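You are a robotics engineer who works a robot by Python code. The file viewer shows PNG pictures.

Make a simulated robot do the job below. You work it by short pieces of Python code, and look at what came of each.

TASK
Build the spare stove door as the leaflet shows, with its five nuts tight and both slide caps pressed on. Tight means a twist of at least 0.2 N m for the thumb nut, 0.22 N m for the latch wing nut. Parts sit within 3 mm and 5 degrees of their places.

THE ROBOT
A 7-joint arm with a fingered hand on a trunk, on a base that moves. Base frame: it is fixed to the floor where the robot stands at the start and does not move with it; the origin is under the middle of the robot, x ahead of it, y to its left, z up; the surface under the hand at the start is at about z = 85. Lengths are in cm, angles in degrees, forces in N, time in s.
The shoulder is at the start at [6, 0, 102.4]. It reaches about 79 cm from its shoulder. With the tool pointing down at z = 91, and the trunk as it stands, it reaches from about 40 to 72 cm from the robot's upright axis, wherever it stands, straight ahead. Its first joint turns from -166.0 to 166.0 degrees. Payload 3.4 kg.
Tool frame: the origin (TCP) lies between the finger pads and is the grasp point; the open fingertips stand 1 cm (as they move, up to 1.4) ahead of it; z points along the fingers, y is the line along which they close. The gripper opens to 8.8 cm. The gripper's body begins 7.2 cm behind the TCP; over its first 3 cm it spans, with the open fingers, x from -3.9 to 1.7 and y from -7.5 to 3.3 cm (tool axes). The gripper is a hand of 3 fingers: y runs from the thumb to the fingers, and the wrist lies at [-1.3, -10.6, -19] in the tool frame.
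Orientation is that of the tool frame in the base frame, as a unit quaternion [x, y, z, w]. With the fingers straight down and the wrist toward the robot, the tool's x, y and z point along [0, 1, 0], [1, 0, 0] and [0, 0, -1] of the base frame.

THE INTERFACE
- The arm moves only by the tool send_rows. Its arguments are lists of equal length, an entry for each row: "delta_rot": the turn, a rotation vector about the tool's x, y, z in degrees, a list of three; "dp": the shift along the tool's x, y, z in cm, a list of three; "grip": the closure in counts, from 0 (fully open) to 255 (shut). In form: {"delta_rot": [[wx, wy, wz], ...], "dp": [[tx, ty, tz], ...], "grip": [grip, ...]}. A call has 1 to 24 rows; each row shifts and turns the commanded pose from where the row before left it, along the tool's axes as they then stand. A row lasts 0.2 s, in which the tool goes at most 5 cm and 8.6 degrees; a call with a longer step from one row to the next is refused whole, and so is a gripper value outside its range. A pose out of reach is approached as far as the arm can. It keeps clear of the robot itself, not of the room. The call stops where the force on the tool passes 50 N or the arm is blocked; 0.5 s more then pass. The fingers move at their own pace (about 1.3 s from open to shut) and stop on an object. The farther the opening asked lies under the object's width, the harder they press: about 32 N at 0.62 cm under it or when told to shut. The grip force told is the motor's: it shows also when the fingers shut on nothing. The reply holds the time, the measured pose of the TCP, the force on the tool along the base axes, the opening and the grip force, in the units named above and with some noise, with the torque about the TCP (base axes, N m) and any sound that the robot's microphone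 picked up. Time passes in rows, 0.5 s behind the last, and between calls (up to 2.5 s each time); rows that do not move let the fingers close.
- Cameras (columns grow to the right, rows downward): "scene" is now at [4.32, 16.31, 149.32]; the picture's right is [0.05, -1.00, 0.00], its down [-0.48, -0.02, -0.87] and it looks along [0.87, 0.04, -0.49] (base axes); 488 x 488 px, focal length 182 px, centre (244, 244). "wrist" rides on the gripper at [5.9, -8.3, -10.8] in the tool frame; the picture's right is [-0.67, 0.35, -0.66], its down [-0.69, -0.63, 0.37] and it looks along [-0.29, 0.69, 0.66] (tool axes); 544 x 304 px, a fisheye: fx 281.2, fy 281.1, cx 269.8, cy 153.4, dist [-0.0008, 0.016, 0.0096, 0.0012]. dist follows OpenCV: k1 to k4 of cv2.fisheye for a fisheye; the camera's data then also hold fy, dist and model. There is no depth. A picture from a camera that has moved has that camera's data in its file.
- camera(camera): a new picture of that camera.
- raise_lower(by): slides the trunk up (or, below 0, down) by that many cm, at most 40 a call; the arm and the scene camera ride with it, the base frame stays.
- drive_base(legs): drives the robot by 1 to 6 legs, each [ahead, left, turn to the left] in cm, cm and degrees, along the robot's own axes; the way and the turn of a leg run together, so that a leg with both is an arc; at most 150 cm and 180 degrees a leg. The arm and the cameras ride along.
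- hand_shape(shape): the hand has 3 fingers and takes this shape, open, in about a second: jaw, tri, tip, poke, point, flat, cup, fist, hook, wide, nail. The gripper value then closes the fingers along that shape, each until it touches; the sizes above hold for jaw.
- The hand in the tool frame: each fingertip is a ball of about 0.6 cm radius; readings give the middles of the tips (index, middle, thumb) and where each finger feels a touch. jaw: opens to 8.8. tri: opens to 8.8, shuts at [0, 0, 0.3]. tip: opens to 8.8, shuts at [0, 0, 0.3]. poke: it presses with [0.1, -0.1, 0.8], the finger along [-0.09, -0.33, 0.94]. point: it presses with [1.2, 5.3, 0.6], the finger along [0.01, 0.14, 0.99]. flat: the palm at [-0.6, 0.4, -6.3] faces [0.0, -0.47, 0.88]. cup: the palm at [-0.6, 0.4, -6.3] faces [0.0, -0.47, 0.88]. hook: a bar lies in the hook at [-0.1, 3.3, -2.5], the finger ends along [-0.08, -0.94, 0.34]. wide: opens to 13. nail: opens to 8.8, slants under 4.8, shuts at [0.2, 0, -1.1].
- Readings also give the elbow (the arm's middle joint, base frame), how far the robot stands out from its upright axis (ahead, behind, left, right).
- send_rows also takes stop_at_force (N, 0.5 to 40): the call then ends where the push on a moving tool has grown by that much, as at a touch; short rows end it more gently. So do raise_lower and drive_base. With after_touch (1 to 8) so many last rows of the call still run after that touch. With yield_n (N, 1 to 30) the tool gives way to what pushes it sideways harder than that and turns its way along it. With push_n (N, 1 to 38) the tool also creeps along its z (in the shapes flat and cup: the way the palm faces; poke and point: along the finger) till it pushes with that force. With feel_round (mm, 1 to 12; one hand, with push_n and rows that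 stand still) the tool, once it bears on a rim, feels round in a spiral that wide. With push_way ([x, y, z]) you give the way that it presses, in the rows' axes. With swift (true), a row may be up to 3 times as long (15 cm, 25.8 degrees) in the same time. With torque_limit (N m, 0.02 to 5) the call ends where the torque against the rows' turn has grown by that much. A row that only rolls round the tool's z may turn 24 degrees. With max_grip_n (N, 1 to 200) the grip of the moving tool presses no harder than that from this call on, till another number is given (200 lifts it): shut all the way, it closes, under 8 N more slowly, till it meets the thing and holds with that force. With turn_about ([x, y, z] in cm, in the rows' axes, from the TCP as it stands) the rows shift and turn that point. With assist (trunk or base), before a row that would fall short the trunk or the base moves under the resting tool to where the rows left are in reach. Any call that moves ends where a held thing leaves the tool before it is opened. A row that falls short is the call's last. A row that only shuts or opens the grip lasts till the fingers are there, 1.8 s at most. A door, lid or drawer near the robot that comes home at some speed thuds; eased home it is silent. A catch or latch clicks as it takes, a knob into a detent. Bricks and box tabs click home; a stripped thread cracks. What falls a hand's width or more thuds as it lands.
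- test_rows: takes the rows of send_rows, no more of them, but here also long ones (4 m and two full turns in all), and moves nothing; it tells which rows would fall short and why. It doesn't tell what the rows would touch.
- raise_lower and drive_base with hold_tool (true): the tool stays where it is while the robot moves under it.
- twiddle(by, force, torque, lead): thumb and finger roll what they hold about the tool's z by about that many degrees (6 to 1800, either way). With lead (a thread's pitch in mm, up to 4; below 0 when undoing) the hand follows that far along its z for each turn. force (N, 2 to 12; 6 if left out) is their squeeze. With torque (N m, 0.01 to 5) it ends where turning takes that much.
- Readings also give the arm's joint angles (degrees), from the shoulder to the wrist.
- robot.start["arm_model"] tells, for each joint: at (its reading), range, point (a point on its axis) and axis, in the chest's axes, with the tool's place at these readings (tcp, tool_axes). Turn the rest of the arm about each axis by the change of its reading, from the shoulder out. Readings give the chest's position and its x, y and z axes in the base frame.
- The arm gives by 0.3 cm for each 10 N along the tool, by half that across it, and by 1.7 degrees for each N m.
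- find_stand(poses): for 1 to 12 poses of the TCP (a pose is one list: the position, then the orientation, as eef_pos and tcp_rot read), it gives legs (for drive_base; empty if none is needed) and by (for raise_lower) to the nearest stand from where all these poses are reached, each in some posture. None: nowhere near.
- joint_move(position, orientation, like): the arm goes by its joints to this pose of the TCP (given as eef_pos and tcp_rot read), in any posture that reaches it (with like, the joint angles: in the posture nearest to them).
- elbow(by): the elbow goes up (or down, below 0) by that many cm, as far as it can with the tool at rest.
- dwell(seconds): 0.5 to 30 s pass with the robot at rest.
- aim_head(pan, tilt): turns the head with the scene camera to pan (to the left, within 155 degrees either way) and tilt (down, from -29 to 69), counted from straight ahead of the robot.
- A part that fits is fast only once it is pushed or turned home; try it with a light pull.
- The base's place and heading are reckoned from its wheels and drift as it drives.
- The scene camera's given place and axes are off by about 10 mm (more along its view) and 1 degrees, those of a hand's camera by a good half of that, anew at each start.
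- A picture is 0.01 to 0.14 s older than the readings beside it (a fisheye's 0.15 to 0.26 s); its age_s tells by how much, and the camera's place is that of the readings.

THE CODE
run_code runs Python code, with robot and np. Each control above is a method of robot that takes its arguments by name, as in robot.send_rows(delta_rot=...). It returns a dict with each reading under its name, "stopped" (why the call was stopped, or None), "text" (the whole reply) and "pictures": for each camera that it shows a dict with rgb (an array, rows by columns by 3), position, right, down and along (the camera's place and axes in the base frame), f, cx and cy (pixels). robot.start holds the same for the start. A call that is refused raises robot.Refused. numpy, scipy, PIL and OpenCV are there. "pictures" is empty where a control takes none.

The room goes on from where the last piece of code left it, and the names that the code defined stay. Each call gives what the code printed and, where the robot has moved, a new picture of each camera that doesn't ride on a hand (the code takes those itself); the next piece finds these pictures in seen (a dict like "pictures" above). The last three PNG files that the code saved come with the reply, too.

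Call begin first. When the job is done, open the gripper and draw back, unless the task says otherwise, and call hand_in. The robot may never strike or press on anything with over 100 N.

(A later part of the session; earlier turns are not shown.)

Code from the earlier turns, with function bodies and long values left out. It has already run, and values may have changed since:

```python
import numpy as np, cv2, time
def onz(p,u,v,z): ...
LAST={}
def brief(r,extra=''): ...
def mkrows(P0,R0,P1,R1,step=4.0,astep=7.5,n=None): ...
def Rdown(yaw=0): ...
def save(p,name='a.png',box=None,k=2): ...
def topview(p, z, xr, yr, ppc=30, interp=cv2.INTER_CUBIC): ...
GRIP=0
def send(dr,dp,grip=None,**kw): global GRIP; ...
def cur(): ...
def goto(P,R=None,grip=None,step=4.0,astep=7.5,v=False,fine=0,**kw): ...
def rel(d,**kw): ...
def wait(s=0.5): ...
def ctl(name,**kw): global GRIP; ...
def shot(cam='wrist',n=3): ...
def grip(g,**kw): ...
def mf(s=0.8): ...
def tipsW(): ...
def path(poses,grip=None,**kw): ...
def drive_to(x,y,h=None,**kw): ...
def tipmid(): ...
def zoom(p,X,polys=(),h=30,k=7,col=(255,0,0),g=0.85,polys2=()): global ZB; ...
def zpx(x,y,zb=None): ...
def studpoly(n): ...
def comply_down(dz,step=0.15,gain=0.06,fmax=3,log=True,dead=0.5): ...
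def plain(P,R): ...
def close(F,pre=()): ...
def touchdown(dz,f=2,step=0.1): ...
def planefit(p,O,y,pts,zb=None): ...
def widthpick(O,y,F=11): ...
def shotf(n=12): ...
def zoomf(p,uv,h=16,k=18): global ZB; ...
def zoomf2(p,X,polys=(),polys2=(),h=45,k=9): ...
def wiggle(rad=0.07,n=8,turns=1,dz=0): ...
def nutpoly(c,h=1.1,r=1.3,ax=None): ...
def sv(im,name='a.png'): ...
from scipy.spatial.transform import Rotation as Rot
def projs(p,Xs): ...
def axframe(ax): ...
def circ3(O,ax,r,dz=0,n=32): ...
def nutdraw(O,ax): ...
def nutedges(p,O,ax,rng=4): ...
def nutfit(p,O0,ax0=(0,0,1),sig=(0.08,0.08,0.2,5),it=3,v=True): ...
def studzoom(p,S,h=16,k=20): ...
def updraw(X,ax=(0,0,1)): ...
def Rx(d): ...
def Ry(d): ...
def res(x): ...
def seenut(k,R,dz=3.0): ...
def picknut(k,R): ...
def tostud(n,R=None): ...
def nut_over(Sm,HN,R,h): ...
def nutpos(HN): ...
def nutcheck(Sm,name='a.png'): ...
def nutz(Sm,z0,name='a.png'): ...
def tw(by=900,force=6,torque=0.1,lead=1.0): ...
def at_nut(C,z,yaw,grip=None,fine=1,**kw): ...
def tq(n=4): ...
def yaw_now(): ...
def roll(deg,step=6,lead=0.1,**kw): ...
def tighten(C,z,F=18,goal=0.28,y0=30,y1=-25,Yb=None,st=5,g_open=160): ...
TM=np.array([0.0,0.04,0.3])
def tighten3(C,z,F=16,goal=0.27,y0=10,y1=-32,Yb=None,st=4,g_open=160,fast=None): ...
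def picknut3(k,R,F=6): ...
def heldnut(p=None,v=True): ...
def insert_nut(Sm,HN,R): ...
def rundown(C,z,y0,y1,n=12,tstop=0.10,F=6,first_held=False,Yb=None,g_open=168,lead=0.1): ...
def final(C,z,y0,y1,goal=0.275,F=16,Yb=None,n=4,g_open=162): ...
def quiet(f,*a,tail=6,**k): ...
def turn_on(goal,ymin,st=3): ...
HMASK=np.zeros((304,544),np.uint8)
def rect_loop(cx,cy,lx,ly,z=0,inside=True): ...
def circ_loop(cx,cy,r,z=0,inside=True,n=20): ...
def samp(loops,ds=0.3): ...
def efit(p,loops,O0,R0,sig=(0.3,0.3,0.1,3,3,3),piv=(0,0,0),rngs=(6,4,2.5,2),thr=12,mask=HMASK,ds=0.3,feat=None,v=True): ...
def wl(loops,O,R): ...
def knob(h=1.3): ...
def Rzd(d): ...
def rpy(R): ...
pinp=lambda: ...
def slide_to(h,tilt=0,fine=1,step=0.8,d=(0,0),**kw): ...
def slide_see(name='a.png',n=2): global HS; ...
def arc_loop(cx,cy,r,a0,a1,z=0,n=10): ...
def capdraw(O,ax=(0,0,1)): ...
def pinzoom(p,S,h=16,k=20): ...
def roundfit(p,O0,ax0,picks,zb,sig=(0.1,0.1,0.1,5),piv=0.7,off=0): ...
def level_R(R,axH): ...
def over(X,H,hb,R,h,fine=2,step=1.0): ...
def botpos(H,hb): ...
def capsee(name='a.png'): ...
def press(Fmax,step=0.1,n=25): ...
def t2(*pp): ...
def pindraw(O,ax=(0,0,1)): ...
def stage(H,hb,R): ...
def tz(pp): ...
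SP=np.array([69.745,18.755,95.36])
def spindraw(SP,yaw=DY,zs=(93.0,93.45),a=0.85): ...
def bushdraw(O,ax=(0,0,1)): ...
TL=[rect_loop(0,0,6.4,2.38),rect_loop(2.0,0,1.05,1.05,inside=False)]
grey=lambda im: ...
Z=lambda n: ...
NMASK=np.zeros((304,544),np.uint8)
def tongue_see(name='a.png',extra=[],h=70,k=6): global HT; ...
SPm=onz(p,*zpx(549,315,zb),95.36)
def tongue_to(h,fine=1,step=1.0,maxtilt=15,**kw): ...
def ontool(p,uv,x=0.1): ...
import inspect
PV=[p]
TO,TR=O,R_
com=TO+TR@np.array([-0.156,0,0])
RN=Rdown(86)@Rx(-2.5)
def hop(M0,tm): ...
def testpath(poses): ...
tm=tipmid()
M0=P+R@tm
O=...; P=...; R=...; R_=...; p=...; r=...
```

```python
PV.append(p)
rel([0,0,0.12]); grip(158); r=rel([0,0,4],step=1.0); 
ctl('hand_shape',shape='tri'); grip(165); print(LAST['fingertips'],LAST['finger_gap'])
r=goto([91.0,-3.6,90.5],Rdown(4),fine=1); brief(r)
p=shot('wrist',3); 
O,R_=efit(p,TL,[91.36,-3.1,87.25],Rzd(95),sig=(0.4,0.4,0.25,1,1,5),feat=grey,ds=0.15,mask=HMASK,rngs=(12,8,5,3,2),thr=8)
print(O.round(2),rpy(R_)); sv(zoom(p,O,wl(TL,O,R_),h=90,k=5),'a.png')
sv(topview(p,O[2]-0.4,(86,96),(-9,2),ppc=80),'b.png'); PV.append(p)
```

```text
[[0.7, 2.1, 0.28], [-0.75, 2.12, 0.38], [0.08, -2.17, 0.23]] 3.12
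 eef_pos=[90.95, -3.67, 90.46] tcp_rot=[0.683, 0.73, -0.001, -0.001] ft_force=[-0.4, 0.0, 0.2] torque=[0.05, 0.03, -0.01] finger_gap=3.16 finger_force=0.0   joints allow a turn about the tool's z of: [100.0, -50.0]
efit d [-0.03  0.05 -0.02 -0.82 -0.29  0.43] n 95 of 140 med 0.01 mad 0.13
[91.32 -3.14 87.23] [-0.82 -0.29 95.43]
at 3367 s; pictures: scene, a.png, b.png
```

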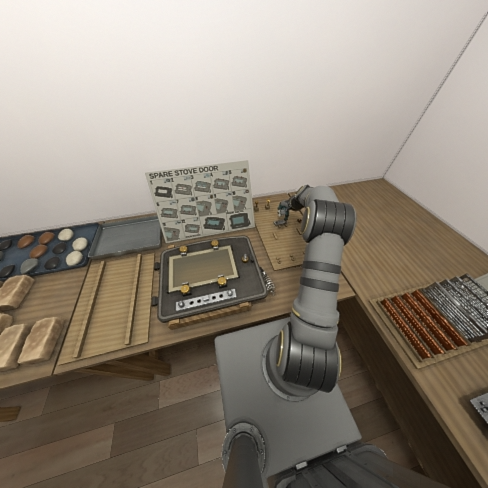

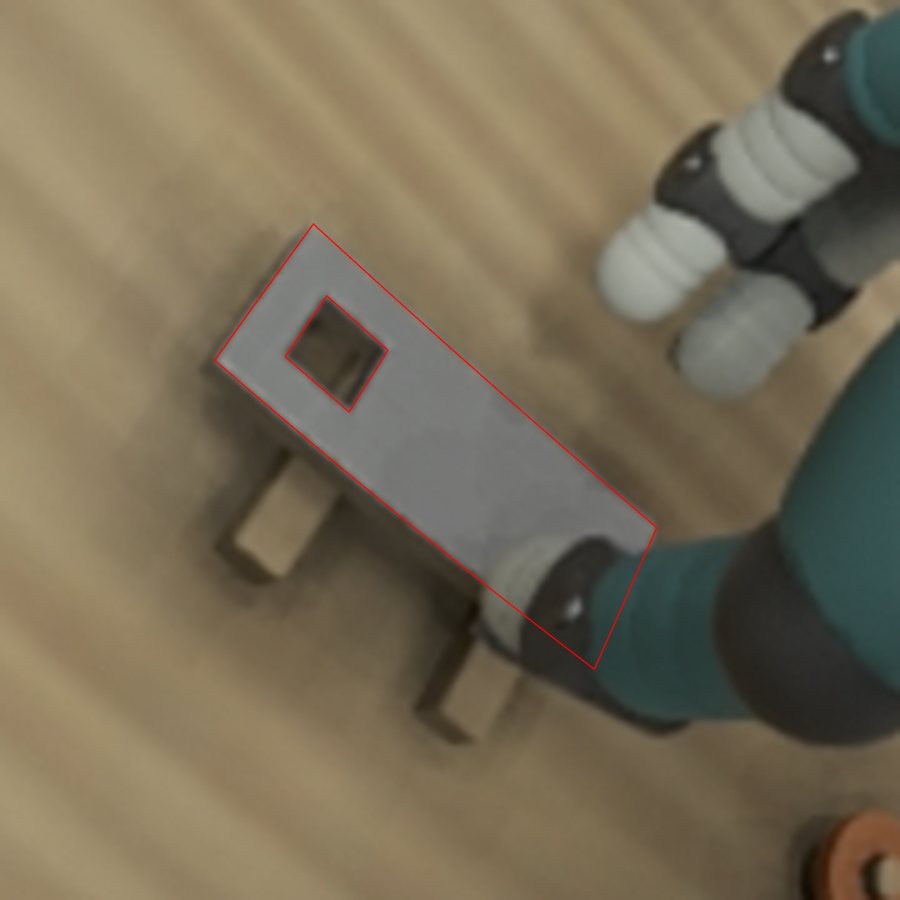

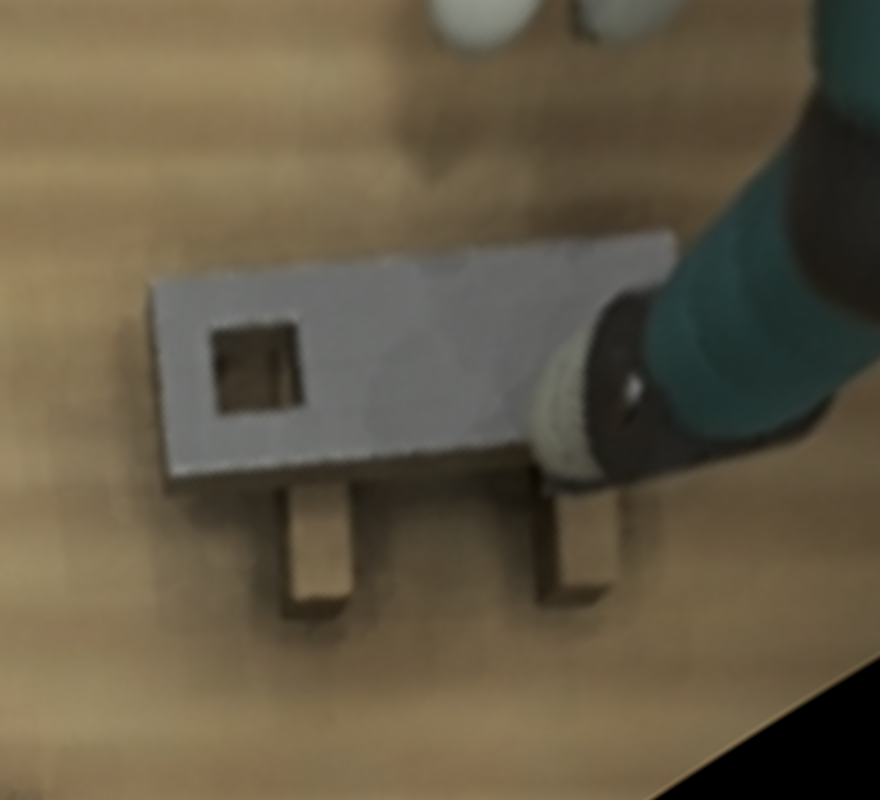

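```python
TO,TR=O,R_; com=TO+TR@np.array([-0.156,0,-0.2]); RP=Rdown(5.4)
r=goto(com+[0,0,1.3]-RP@TM,RP,step=1.0,fine=1)
p=shot('wrist',3); O,R_=efit(p,TL,TO,Rzd(95.4),sig=(0.2,0.2,0.15,1,1,3),feat=grey,ds=0.15,mask=HMASK,rngs=(5,3,2),thr=8); print(O.round(2),rpy(R_))
com=O+R_@np.array([-0.156,0,-0.2])
r=goto(com+[0,0,-0.03]-RP@TM,RP,step=0.5,fine=2); brief(r); print(tipsW())
p=shot('wrist',2); sv(zoom(p,O,wl(TL,O,R_),h=90,k=5),'a.png')
```

```text
efit d [-0.01  0.06 -0.15 -0.45 -0.2  -0.34] n 78 of 140 med -0.05 mad 0.18
[91.26 -3.16 87.08] [-0.45 -0.2  95.06]
 eef_pos=[91.36, -3.2, 87.21] tcp_rot=[0.674, 0.739, -0.001, -0.002] ft_force=[-0.2, 0.3, 0.2] torque=[-0.01, -0.01, 0.0] finger_gap=3.16 finger_force=0.1   joints allow a turn about the tool's z of: [100.0, -40.0]
[[93.27 -2.42 86.88]
 [93.42 -3.86 86.77]
 [89.07 -3.43 86.93]]
at 3372 s; pictures: scene, a.png
```

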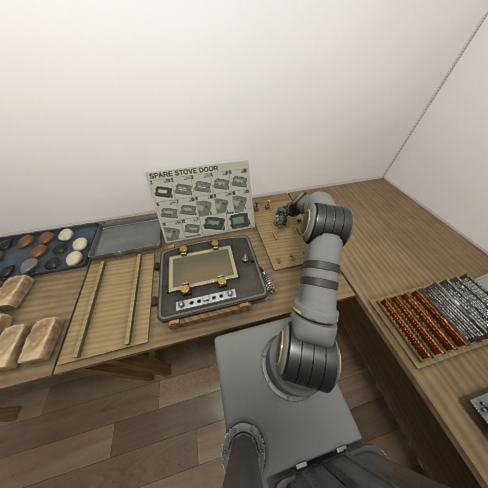

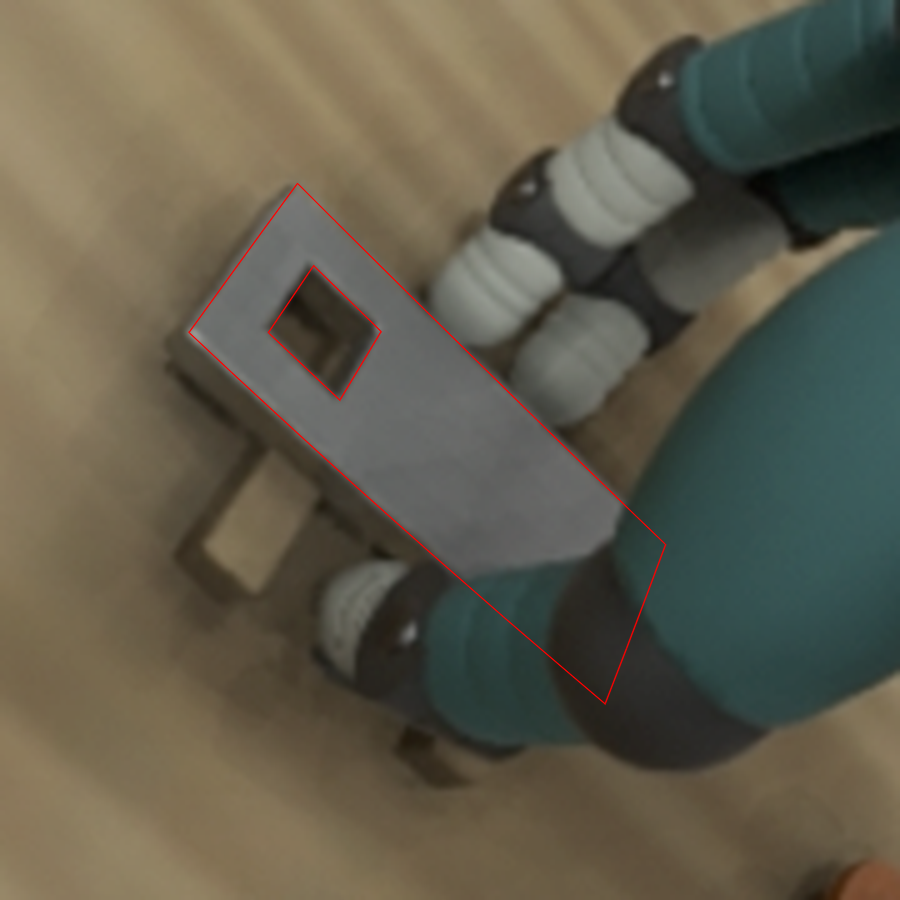

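```python
rel([0,0,0.06]); close(6)
P,R=cur(); HT=(R.T@(O-P),R.T@R_)
rel([0,0,0.8],step=0.4)
p,O1,R1=tongue_see(h=90,k=5); print(HT[0].round(2),Rot.from_matrix(HT[1]).as_euler('xyz',degrees=True).round(1))
wait(4)
p,O1,R1=tongue_see('b.png',h=90,k=5); print(HT[0].round(2),Rot.from_matrix(HT[1]).as_euler('xyz',degrees=True).round(1))
```

```text
eef_pos=[91.34, -3.17, 87.21] tcp_rot=[0.674, 0.738, -0.001, -0.002] ft_force=[2.2, -1.1, 0.4] torque=[0.0, 0.01, 0.0] finger_gap=2.22 finger_force=6.0   mean force: [1.93, -0.31, 0.9] | touch: [[0.94, 1.35, 0.54], [-0.71, 1.2, 0.28], [0.04, -1.14, 0.22]]
efit d [-0.02 -0.08  0.07 -1.37  1.4  -2.85] n 79 of 140 med 0.01 mad 0.15
[91.33 -3.17 87.94] [-1.81  1.14 92.18] 2.09 5.7 [[0.7, 1.32, 0.27], [-0.68, 1.22, 0.35], [-0.06, -1.22, 0.12]]
[0.13 0.11 0.07] [178.1  -1.1   3.2]
efit d [0.   0.01 0.   0.17 0.52 0.24] n 78 of 140 med -0.01 mad 0.18
[91.32 -3.16 87.95] [-1.64  1.66 92.4 ] 2.07 5.8 [[0.76, 1.26, 0.28], [-0.68, 1.22, 0.3], [0.04, -1.18, 0.25]]
[0.13 0.1  0.07] [178.3  -1.7   3. ]
at 3379 s; pictures: scene, a.png, b.png
```

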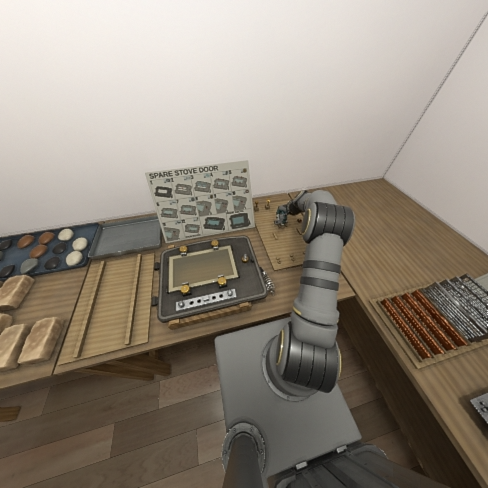

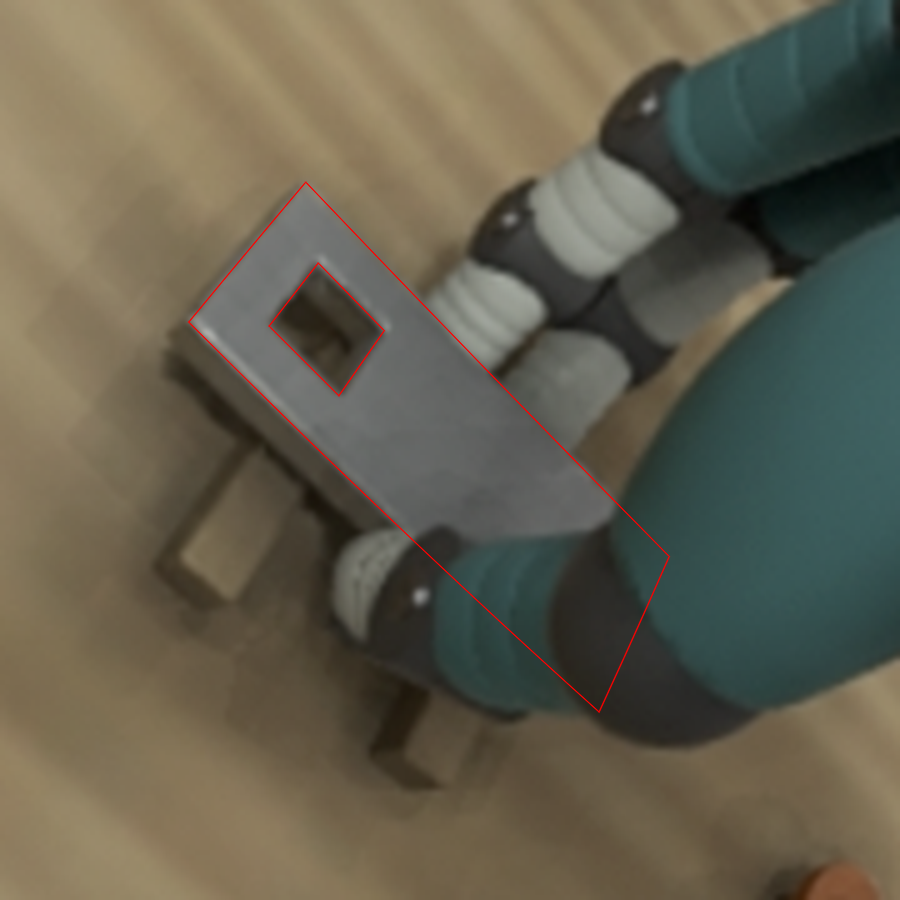

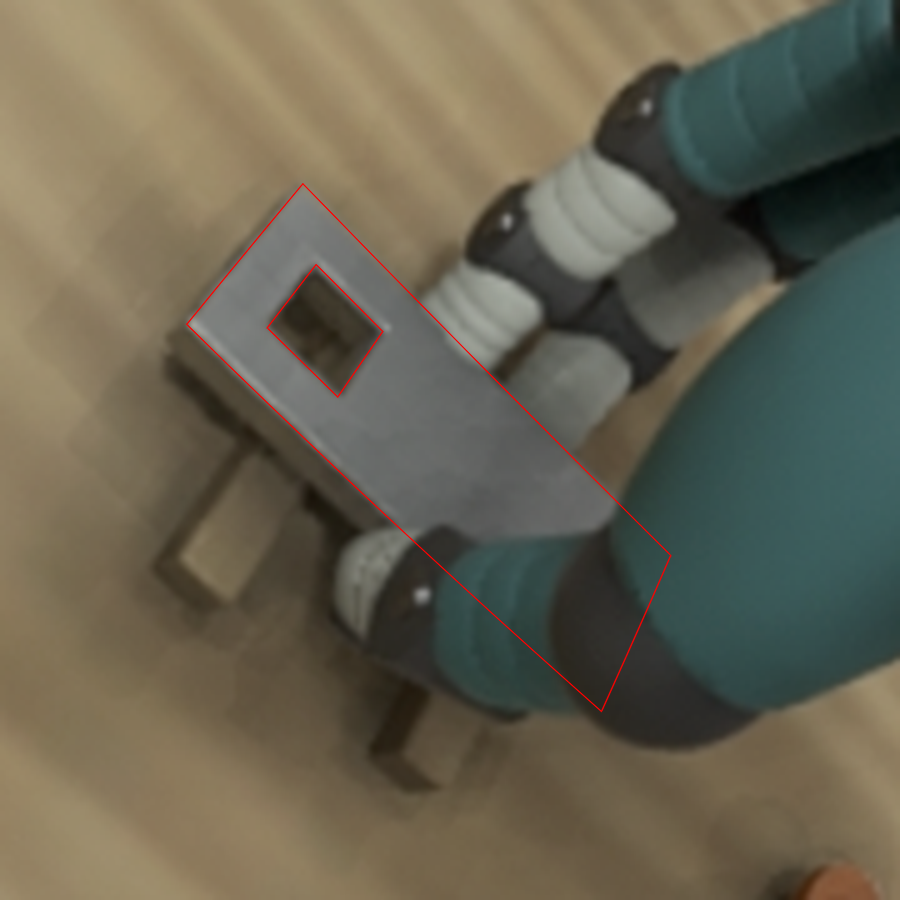

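```python
print(SPm,SP)
rel([0,0,2.5],step=1.0)
r=drive_to(20.5,12.8); brief(r); print(LAST['robot x, y, heading'])
RP=Rdown(6)
r=path([(np.array([80,0,93.]),RP),(np.array([77,5,96.5]),RP),(np.array([73,11,97.6]),RP)]); brief(r)
r=tongue_to(2.0,step=1.5); brief(r)
p,O1,R1=tongue_see(extra=spindraw(SPm),h=90,k=5); save(p,'b.png'); print(HT[0].round(2),Rot.from_matrix(HT[1]).as_euler('xyz',degrees=True).round(1))
```

```text
[69.804 18.752 95.36 ] [69.745 18.755 95.36 ]
base [19.98, 12.95, 3.0] None
 eef_pos=[82.04, -3.65, 90.64] tcp_rot=[0.674, 0.739, -0.001, -0.002] ft_force=[0.4, 0.4, -0.6] torque=[0.0, 0.03, 0.02] finger_gap=2.05 finger_force=6.2   touch: [[0.76, 1.37, 0.31], [-0.72, 1.17, 0.33], [-0.01, -1.16, 0.16]]
[19.98, 12.95, 3.0]
 eef_pos=[72.83, 11.14, 97.45] tcp_rot=[0.67, 0.743, -0.001, 0.0] ft_force=[-0.4, -0.8, -1.0] torque=[-0.03, -0.04, 0.03] finger_gap=2.05 finger_force=6.4   touch: [[0.79, 1.34, 0.32], [-0.66, 1.22, 0.29], [0.02, -1.19, 0.21]] | joints allow a turn about the tool's z of: [0.0, -130.0]
 eef_pos=[69.87, 16.7, 97.81] tcp_rot=[0.671, 0.741, -0.004, -0.023] ft_force=[-0.1, 0.1, -0.8] torque=[0.03, 0.0, -0.01] finger_gap=2.05 finger_force=5.7   touch: [[0.77, 1.29, 0.26], [-0.74, 1.22, 0.3], [0.0, -1.23, 0.19]] | joints allow a turn about the tool's z of: [0.0, 0.0]
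efit d [ 0.03  0.04  0.06  0.71  0.37 -0.04] n 84 of 140 med 0.01 mad 0.23
[69.88 16.8  97.81] [ 0.82  0.41 92.77] 2.05 5.7 [[0.77, 1.29, 0.26], [-0.74, 1.22, 0.3], [0.0, -1.23, 0.19]]
[0.16 0.06 0.01] [179.  -2.   3.]
at 3387 s; pictures: scene, a.png, b.png
```

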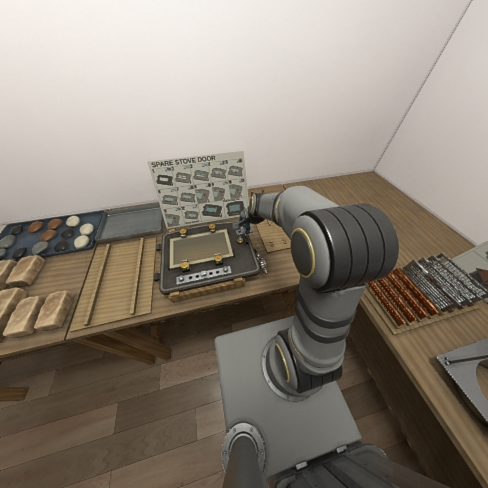

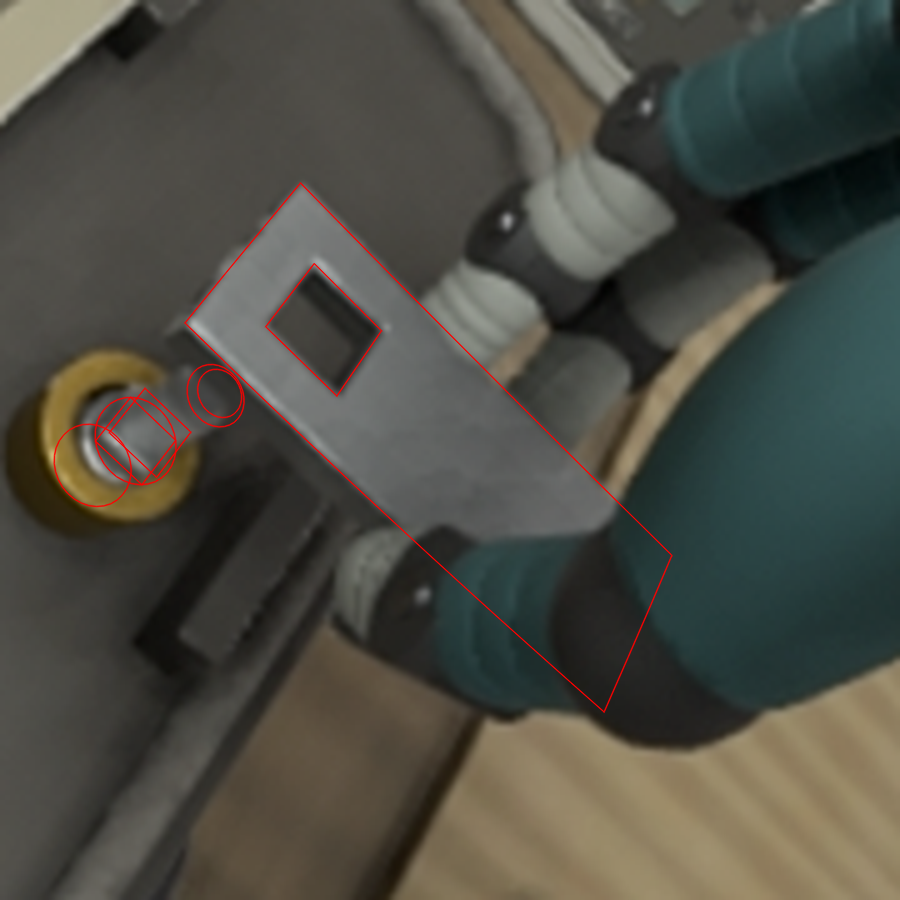

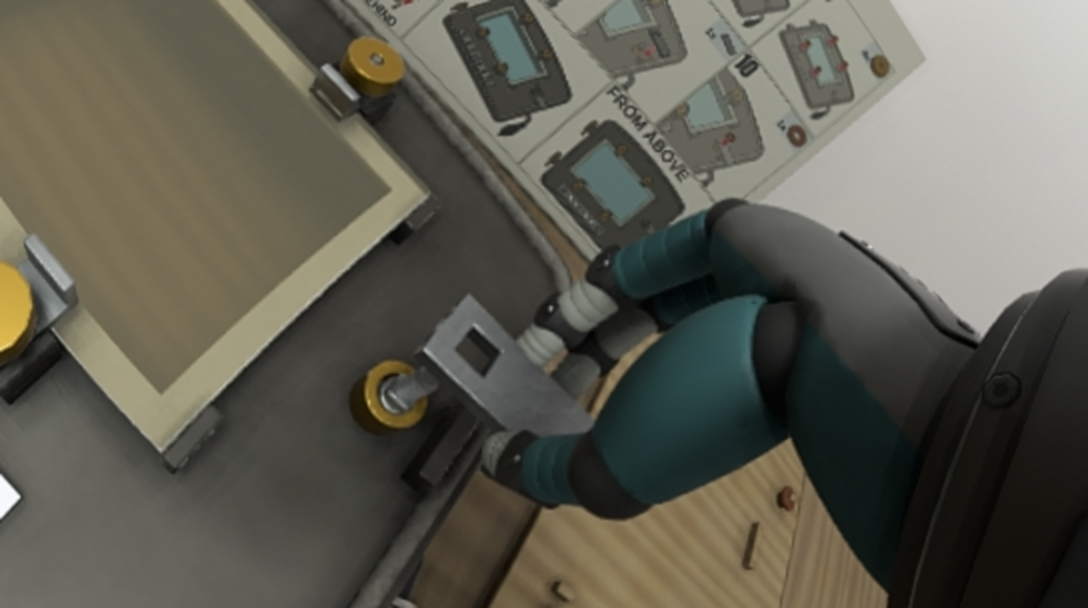

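```python
print(LAST['joint angles']); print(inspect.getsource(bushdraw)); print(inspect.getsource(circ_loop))
tv=topview(p,93.03,(67.3,72.3),(16.3,21.3),ppc=160)
sv(tv,'b.png')
sv(zoom(p,[69.8,18.8,94],[],h=32,k=14),'a.png'); print(ZB)
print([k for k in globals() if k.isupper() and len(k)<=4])
```

```text
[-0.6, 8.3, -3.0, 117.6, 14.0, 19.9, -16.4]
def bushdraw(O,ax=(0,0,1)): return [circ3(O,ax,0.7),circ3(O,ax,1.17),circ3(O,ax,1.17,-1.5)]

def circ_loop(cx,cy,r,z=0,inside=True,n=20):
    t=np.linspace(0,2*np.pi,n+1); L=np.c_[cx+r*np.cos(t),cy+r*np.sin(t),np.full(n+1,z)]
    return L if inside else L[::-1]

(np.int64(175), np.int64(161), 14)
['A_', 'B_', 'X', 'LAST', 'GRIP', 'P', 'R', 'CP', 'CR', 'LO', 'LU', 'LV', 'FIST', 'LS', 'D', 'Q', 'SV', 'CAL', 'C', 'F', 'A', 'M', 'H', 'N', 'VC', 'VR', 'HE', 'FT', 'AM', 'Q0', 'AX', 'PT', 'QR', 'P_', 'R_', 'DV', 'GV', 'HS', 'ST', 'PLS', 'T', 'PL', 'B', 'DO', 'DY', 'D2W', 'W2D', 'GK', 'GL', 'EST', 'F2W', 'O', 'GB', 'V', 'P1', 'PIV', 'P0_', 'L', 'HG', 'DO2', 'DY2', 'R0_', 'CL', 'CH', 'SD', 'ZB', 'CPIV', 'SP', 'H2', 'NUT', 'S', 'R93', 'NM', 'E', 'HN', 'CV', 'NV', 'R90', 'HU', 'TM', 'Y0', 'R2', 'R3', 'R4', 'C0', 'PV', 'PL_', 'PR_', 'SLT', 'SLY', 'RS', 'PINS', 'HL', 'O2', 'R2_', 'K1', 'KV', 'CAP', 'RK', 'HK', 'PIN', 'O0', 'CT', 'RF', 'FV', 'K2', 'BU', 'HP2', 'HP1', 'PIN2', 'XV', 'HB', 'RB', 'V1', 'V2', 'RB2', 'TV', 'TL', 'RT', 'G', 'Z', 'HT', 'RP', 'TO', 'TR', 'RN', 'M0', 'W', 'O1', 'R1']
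at 3387 s; pictures: b.png, a.png
```

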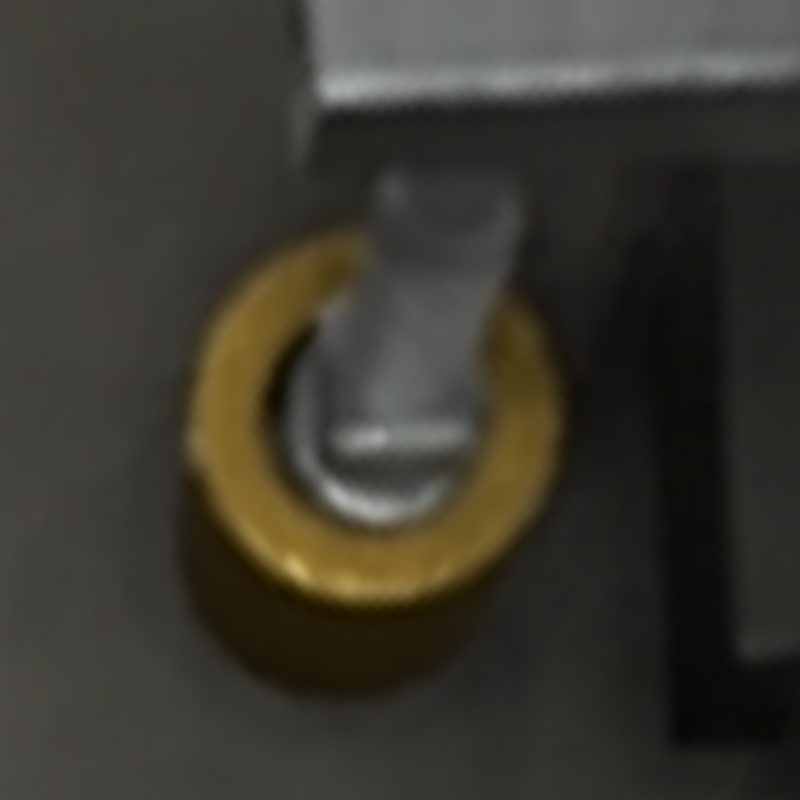

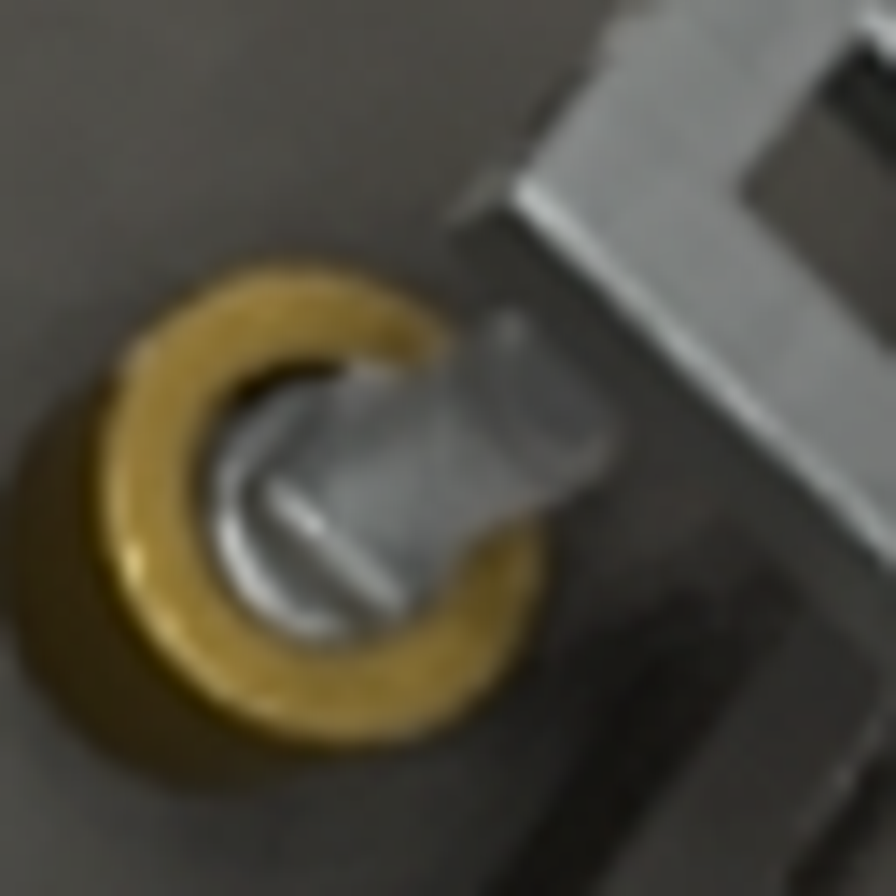

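```python
yel=lambda im: (im[...,0]+im[...,1])/2-im[...,2]
def spin_see(p,z=93.03):
    O,_=efit(p,[circ_loop(0,0,1.17),circ_loop(0,0,0.7,inside=False)],[SPm[0],SPm[1],z],np.eye(3),sig=(0.3,0.3,0.02,0.1,0.1,0.1),feat=yel,ds=0.1,mask=None,rngs=(4,3,2),thr=10)
    return O
print(onz(p,*zpx(540,400),95.36) if True else 0, spin_see(p))
for s in ([69.72,18.88,95.36],):
    sv(zoom(p,[69.8,18.8,94],spindraw(np.array(s)),h=32,k=14),'a.png')
```

```text
efit d [-0.11  0.2  -0.    0.   -0.01 -0.  ] n 84 of 100 med -0.23 mad 0.24
[69.536 18.914 95.36 ] [69.692 18.954 93.029]
at 3387 s; pictures: a.png
```

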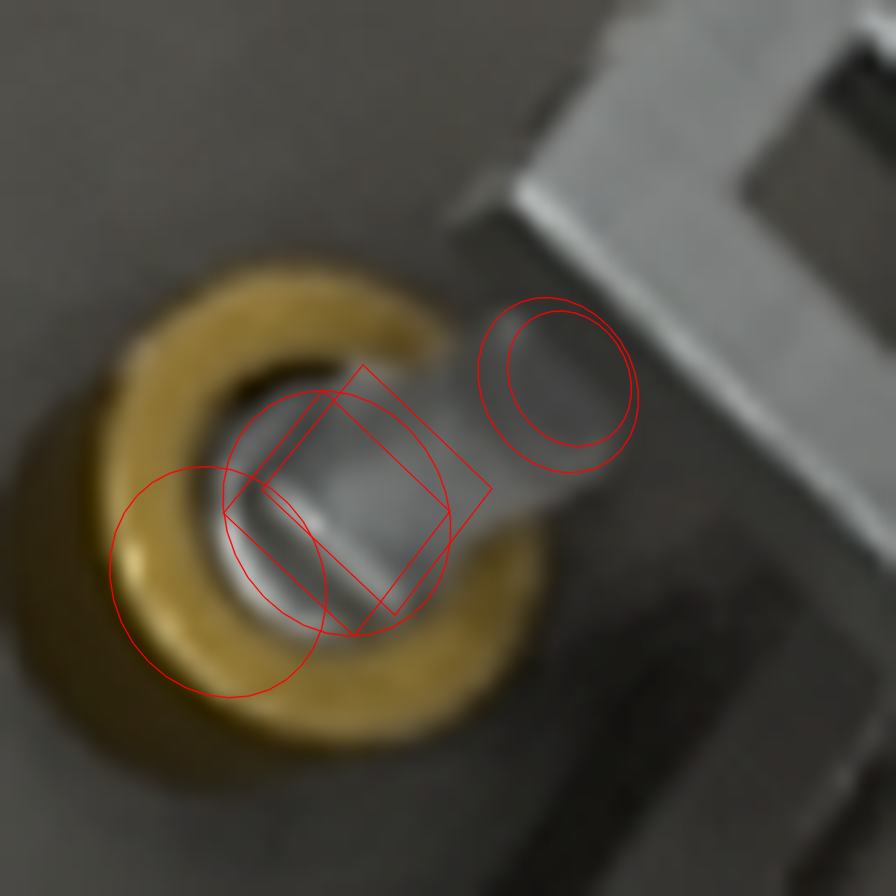

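```python
SPm=np.array([69.65,18.89,95.33])
r=tongue_to(0.35,step=0.8,fine=2); brief(r)
p,O1,R1=tongue_see(extra=spindraw(SPm),h=60,k=8); print(spin_see(p)); print('hole',(O1+R1@np.array([2,0,-.4])).round(2))
sv(zoom(p,[69.65,18.9,95],[],h=45,k=10),'b.png')
```

```text
eef_pos=[69.86, 16.71, 96.12] tcp_rot=[0.67, 0.742, 0.008, -0.018] ft_force=[-0.4, -0.6, -1.2] torque=[-0.02, -0.02, 0.04] finger_gap=2.05 finger_force=5.7   touch: [[0.73, 1.32, 0.35], [-0.67, 1.16, 0.29], [0.02, -1.18, 0.23]] | joints allow a turn about the tool's z of: [0.0, 0.0]
efit d [ 0.01  0.04  0.04  0.31 -0.02 -0.15] n 83 of 140 med -0.01 mad 0.2
[69.72 16.9  96.12] [ 0.29 -0.03 92.66] 2.05 5.7 [[0.73, 1.32, 0.35], [-0.67, 1.16, 0.29], [0.02, -1.18, 0.23]]
efit d [-0.08 -0.03 -0.01  0.01  0.    0.  ] n 70 of 100 med -0.34 mad 0.34
[69.571 18.858 93.02 ]
hole [69.62 18.9  95.73]
at 3390 s; pictures: scene, a.png, b.png
```

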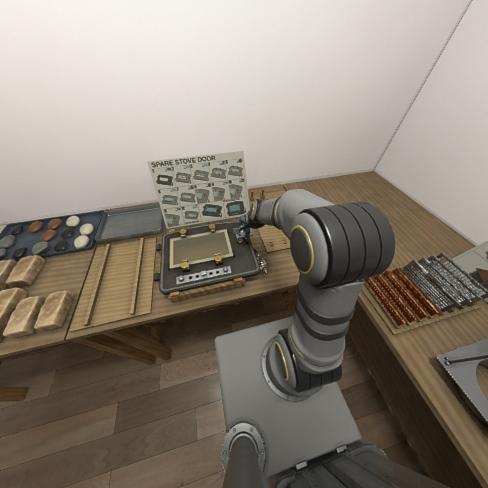

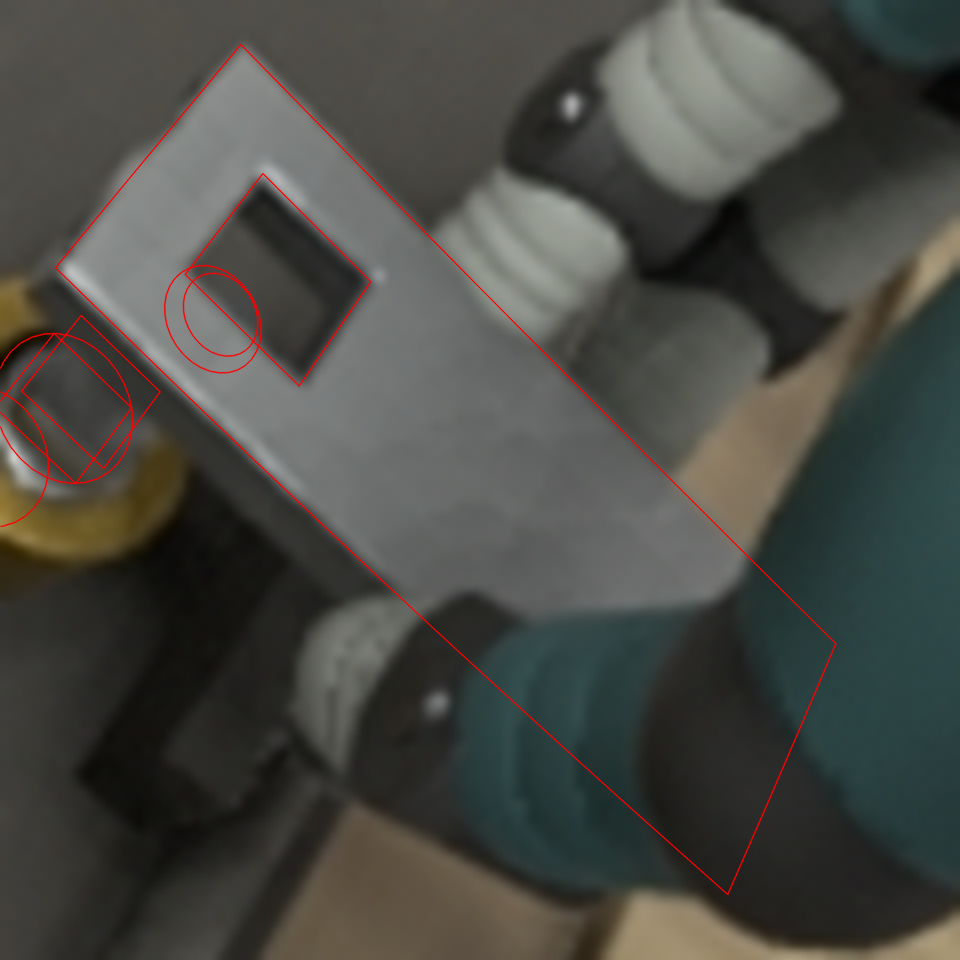

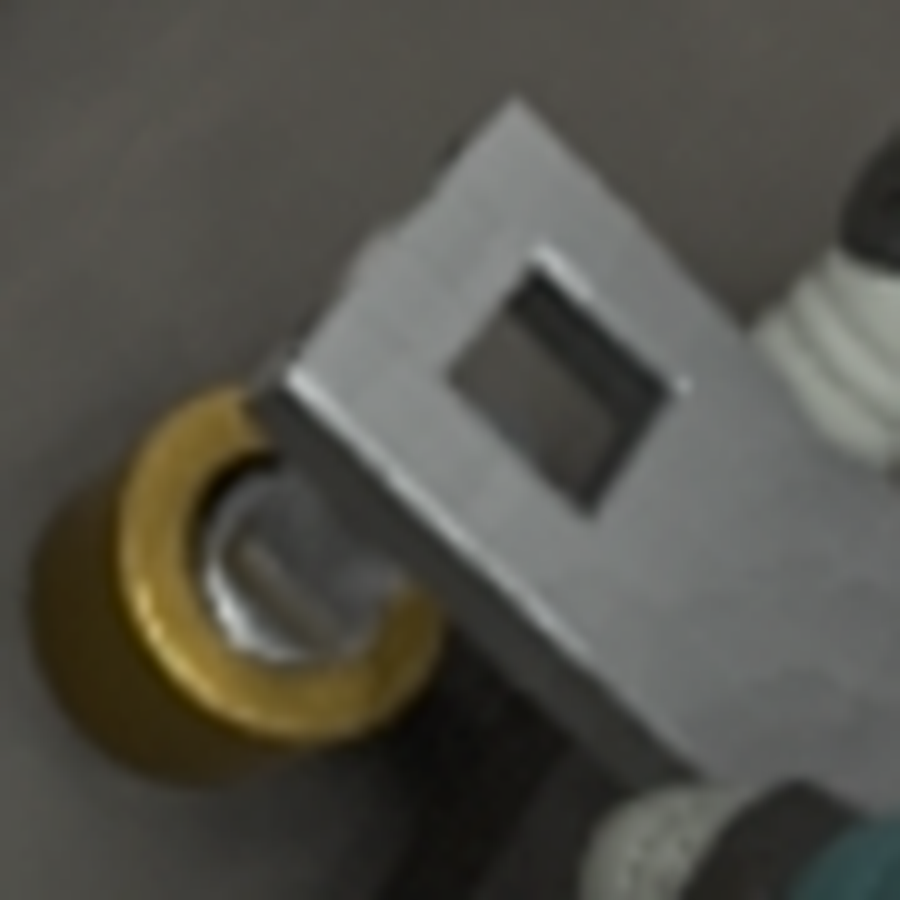

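```python
SPm=np.array([69.54,18.81,95.33])
r=tongue_to(0.3,step=0.8,fine=1)
r=touchdown(0.9,f=2,step=0.15); brief(r); print(mf())
p,O1,R1=tongue_see(extra=spindraw(SPm),h=60,k=8);  print('hole',(O1+R1@np.array([2,0,-.4])).round(2))
sv(zoom(p,[69.65,18.9,95],[],h=45,k=10),'b.png')
```

```text
eef_pos=[69.67, 16.62, 95.06] tcp_rot=[0.67, 0.742, 0.008, -0.018] ft_force=[1.0, -0.2, -0.3] torque=[0.0, -0.01, -0.02] finger_gap=1.69 finger_force=5.8   touch: [[0.68, 1.28, 0.33], [-0.73, 1.2, 0.3], [-0.01, -1.26, 0.3]] | joints allow a turn about the tool's z of: [0.0, 0.0]
[ 0.82 -0.76 -0.3 ]
efit d [ 0.    0.06 -0.02 -0.09 -8.16 -0.6 ] n 74 of 140 med -0.06 mad 0.13
[69.59 16.81 95.1 ] [-0.02 -8.19 92.18] 1.69 6.1 [[0.65, 1.27, 0.32], [-0.76, 1.22, 0.35], [-0.04, -1.1, 0.21]]
hole [69.51 18.85 94.99]
at 3395 s; pictures: scene, a.png, b.png
```

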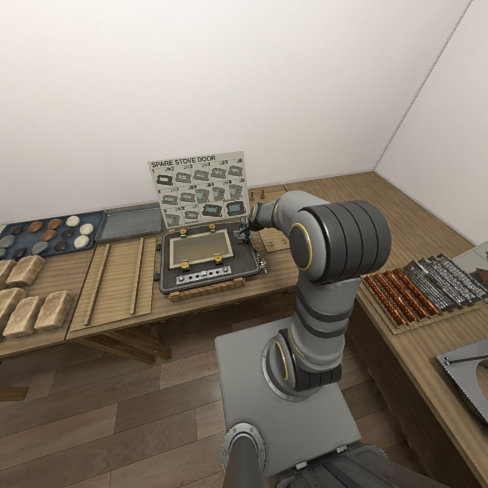

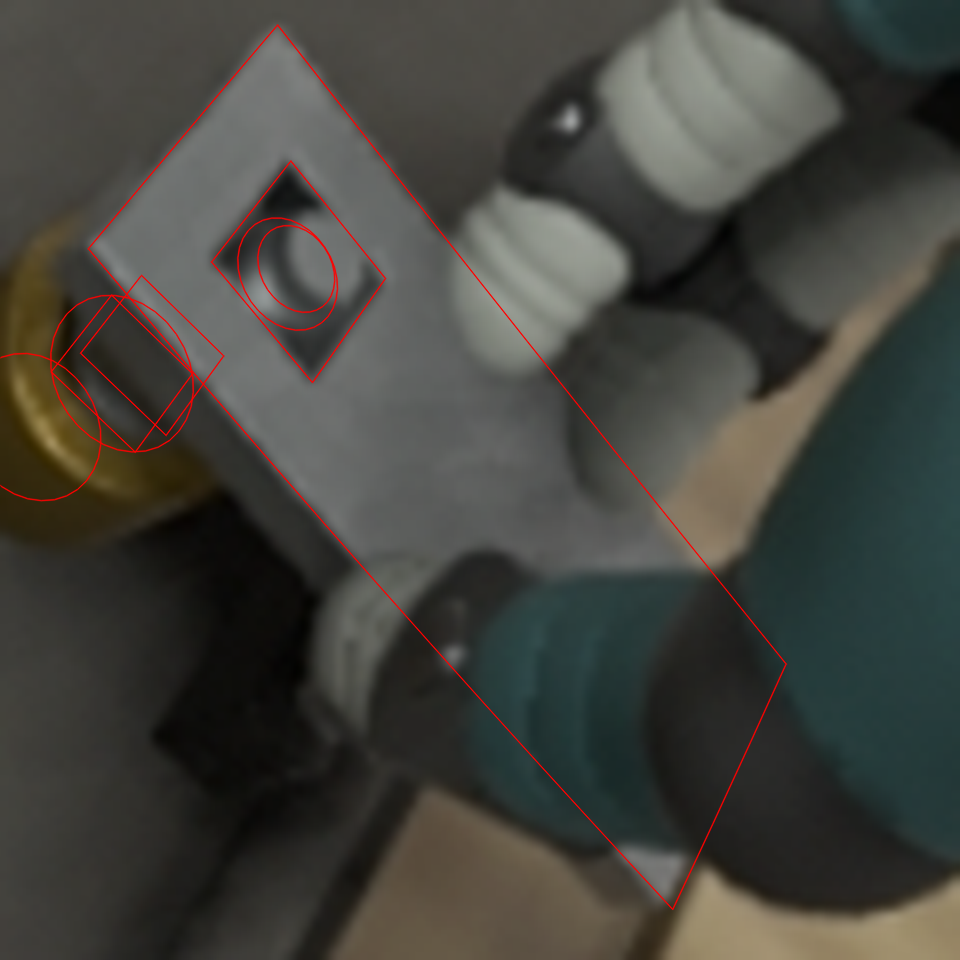

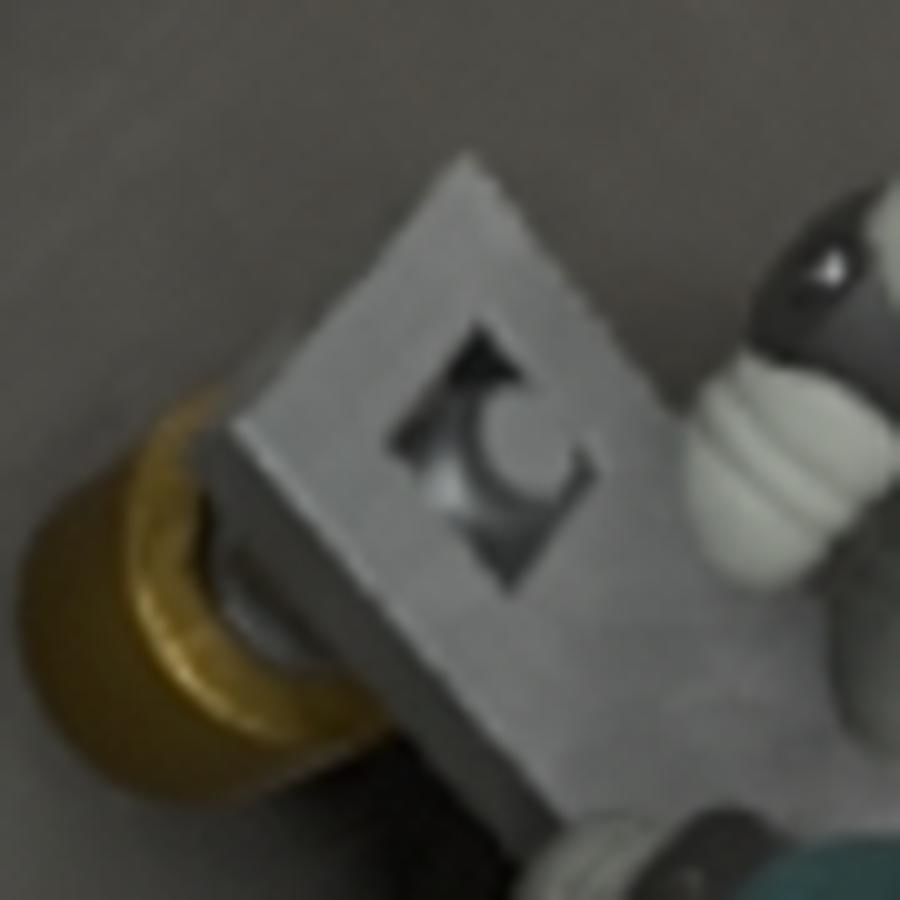

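```python
rel([0.09,-0.04,0]); print(mf(0.5))
for i in range(2):
    rel([0,0,-0.3],step=0.15); print(mf(0.5))
    p,O1,R1=tongue_see('ab'[i]+'.png',h=60,k=8);  print('hole',(O1+R1@np.array([2,0,-.4])).round(2))
```

```text
[-0.08  0.18 -0.39]
[ 0.92  0.04 -0.49]
efit d [ 0.07  0.25 -0.22 -9.94  4.68 -2.41] n 79 of 140 med -0.16 mad 0.22
[69.41 16.88 94.58] [-9.65 -3.75 89.35] 1.38 6.4 [[0.75, 1.25, 0.38], [-0.67, 1.02, 0.41], [-0.42, -1.31, 0.83]]
hole [69.5  18.9  94.32]
[ 1.73 -0.23 -0.15]
efit d [-0.09 -0.02 -0.09 -0.07 -1.79  0.52] n 74 of 140 med -0.16 mad 0.19
[69.45 16.79 94.19] [-9.78 -5.44 90.16] 1.34 5.9 [[0.7, 1.18, 0.28], [-0.69, 0.98, 0.35], [-0.43, -1.31, 0.94]]
hole [69.51 18.82 93.99]
at 3399 s; pictures: scene, a.png, b.png
```

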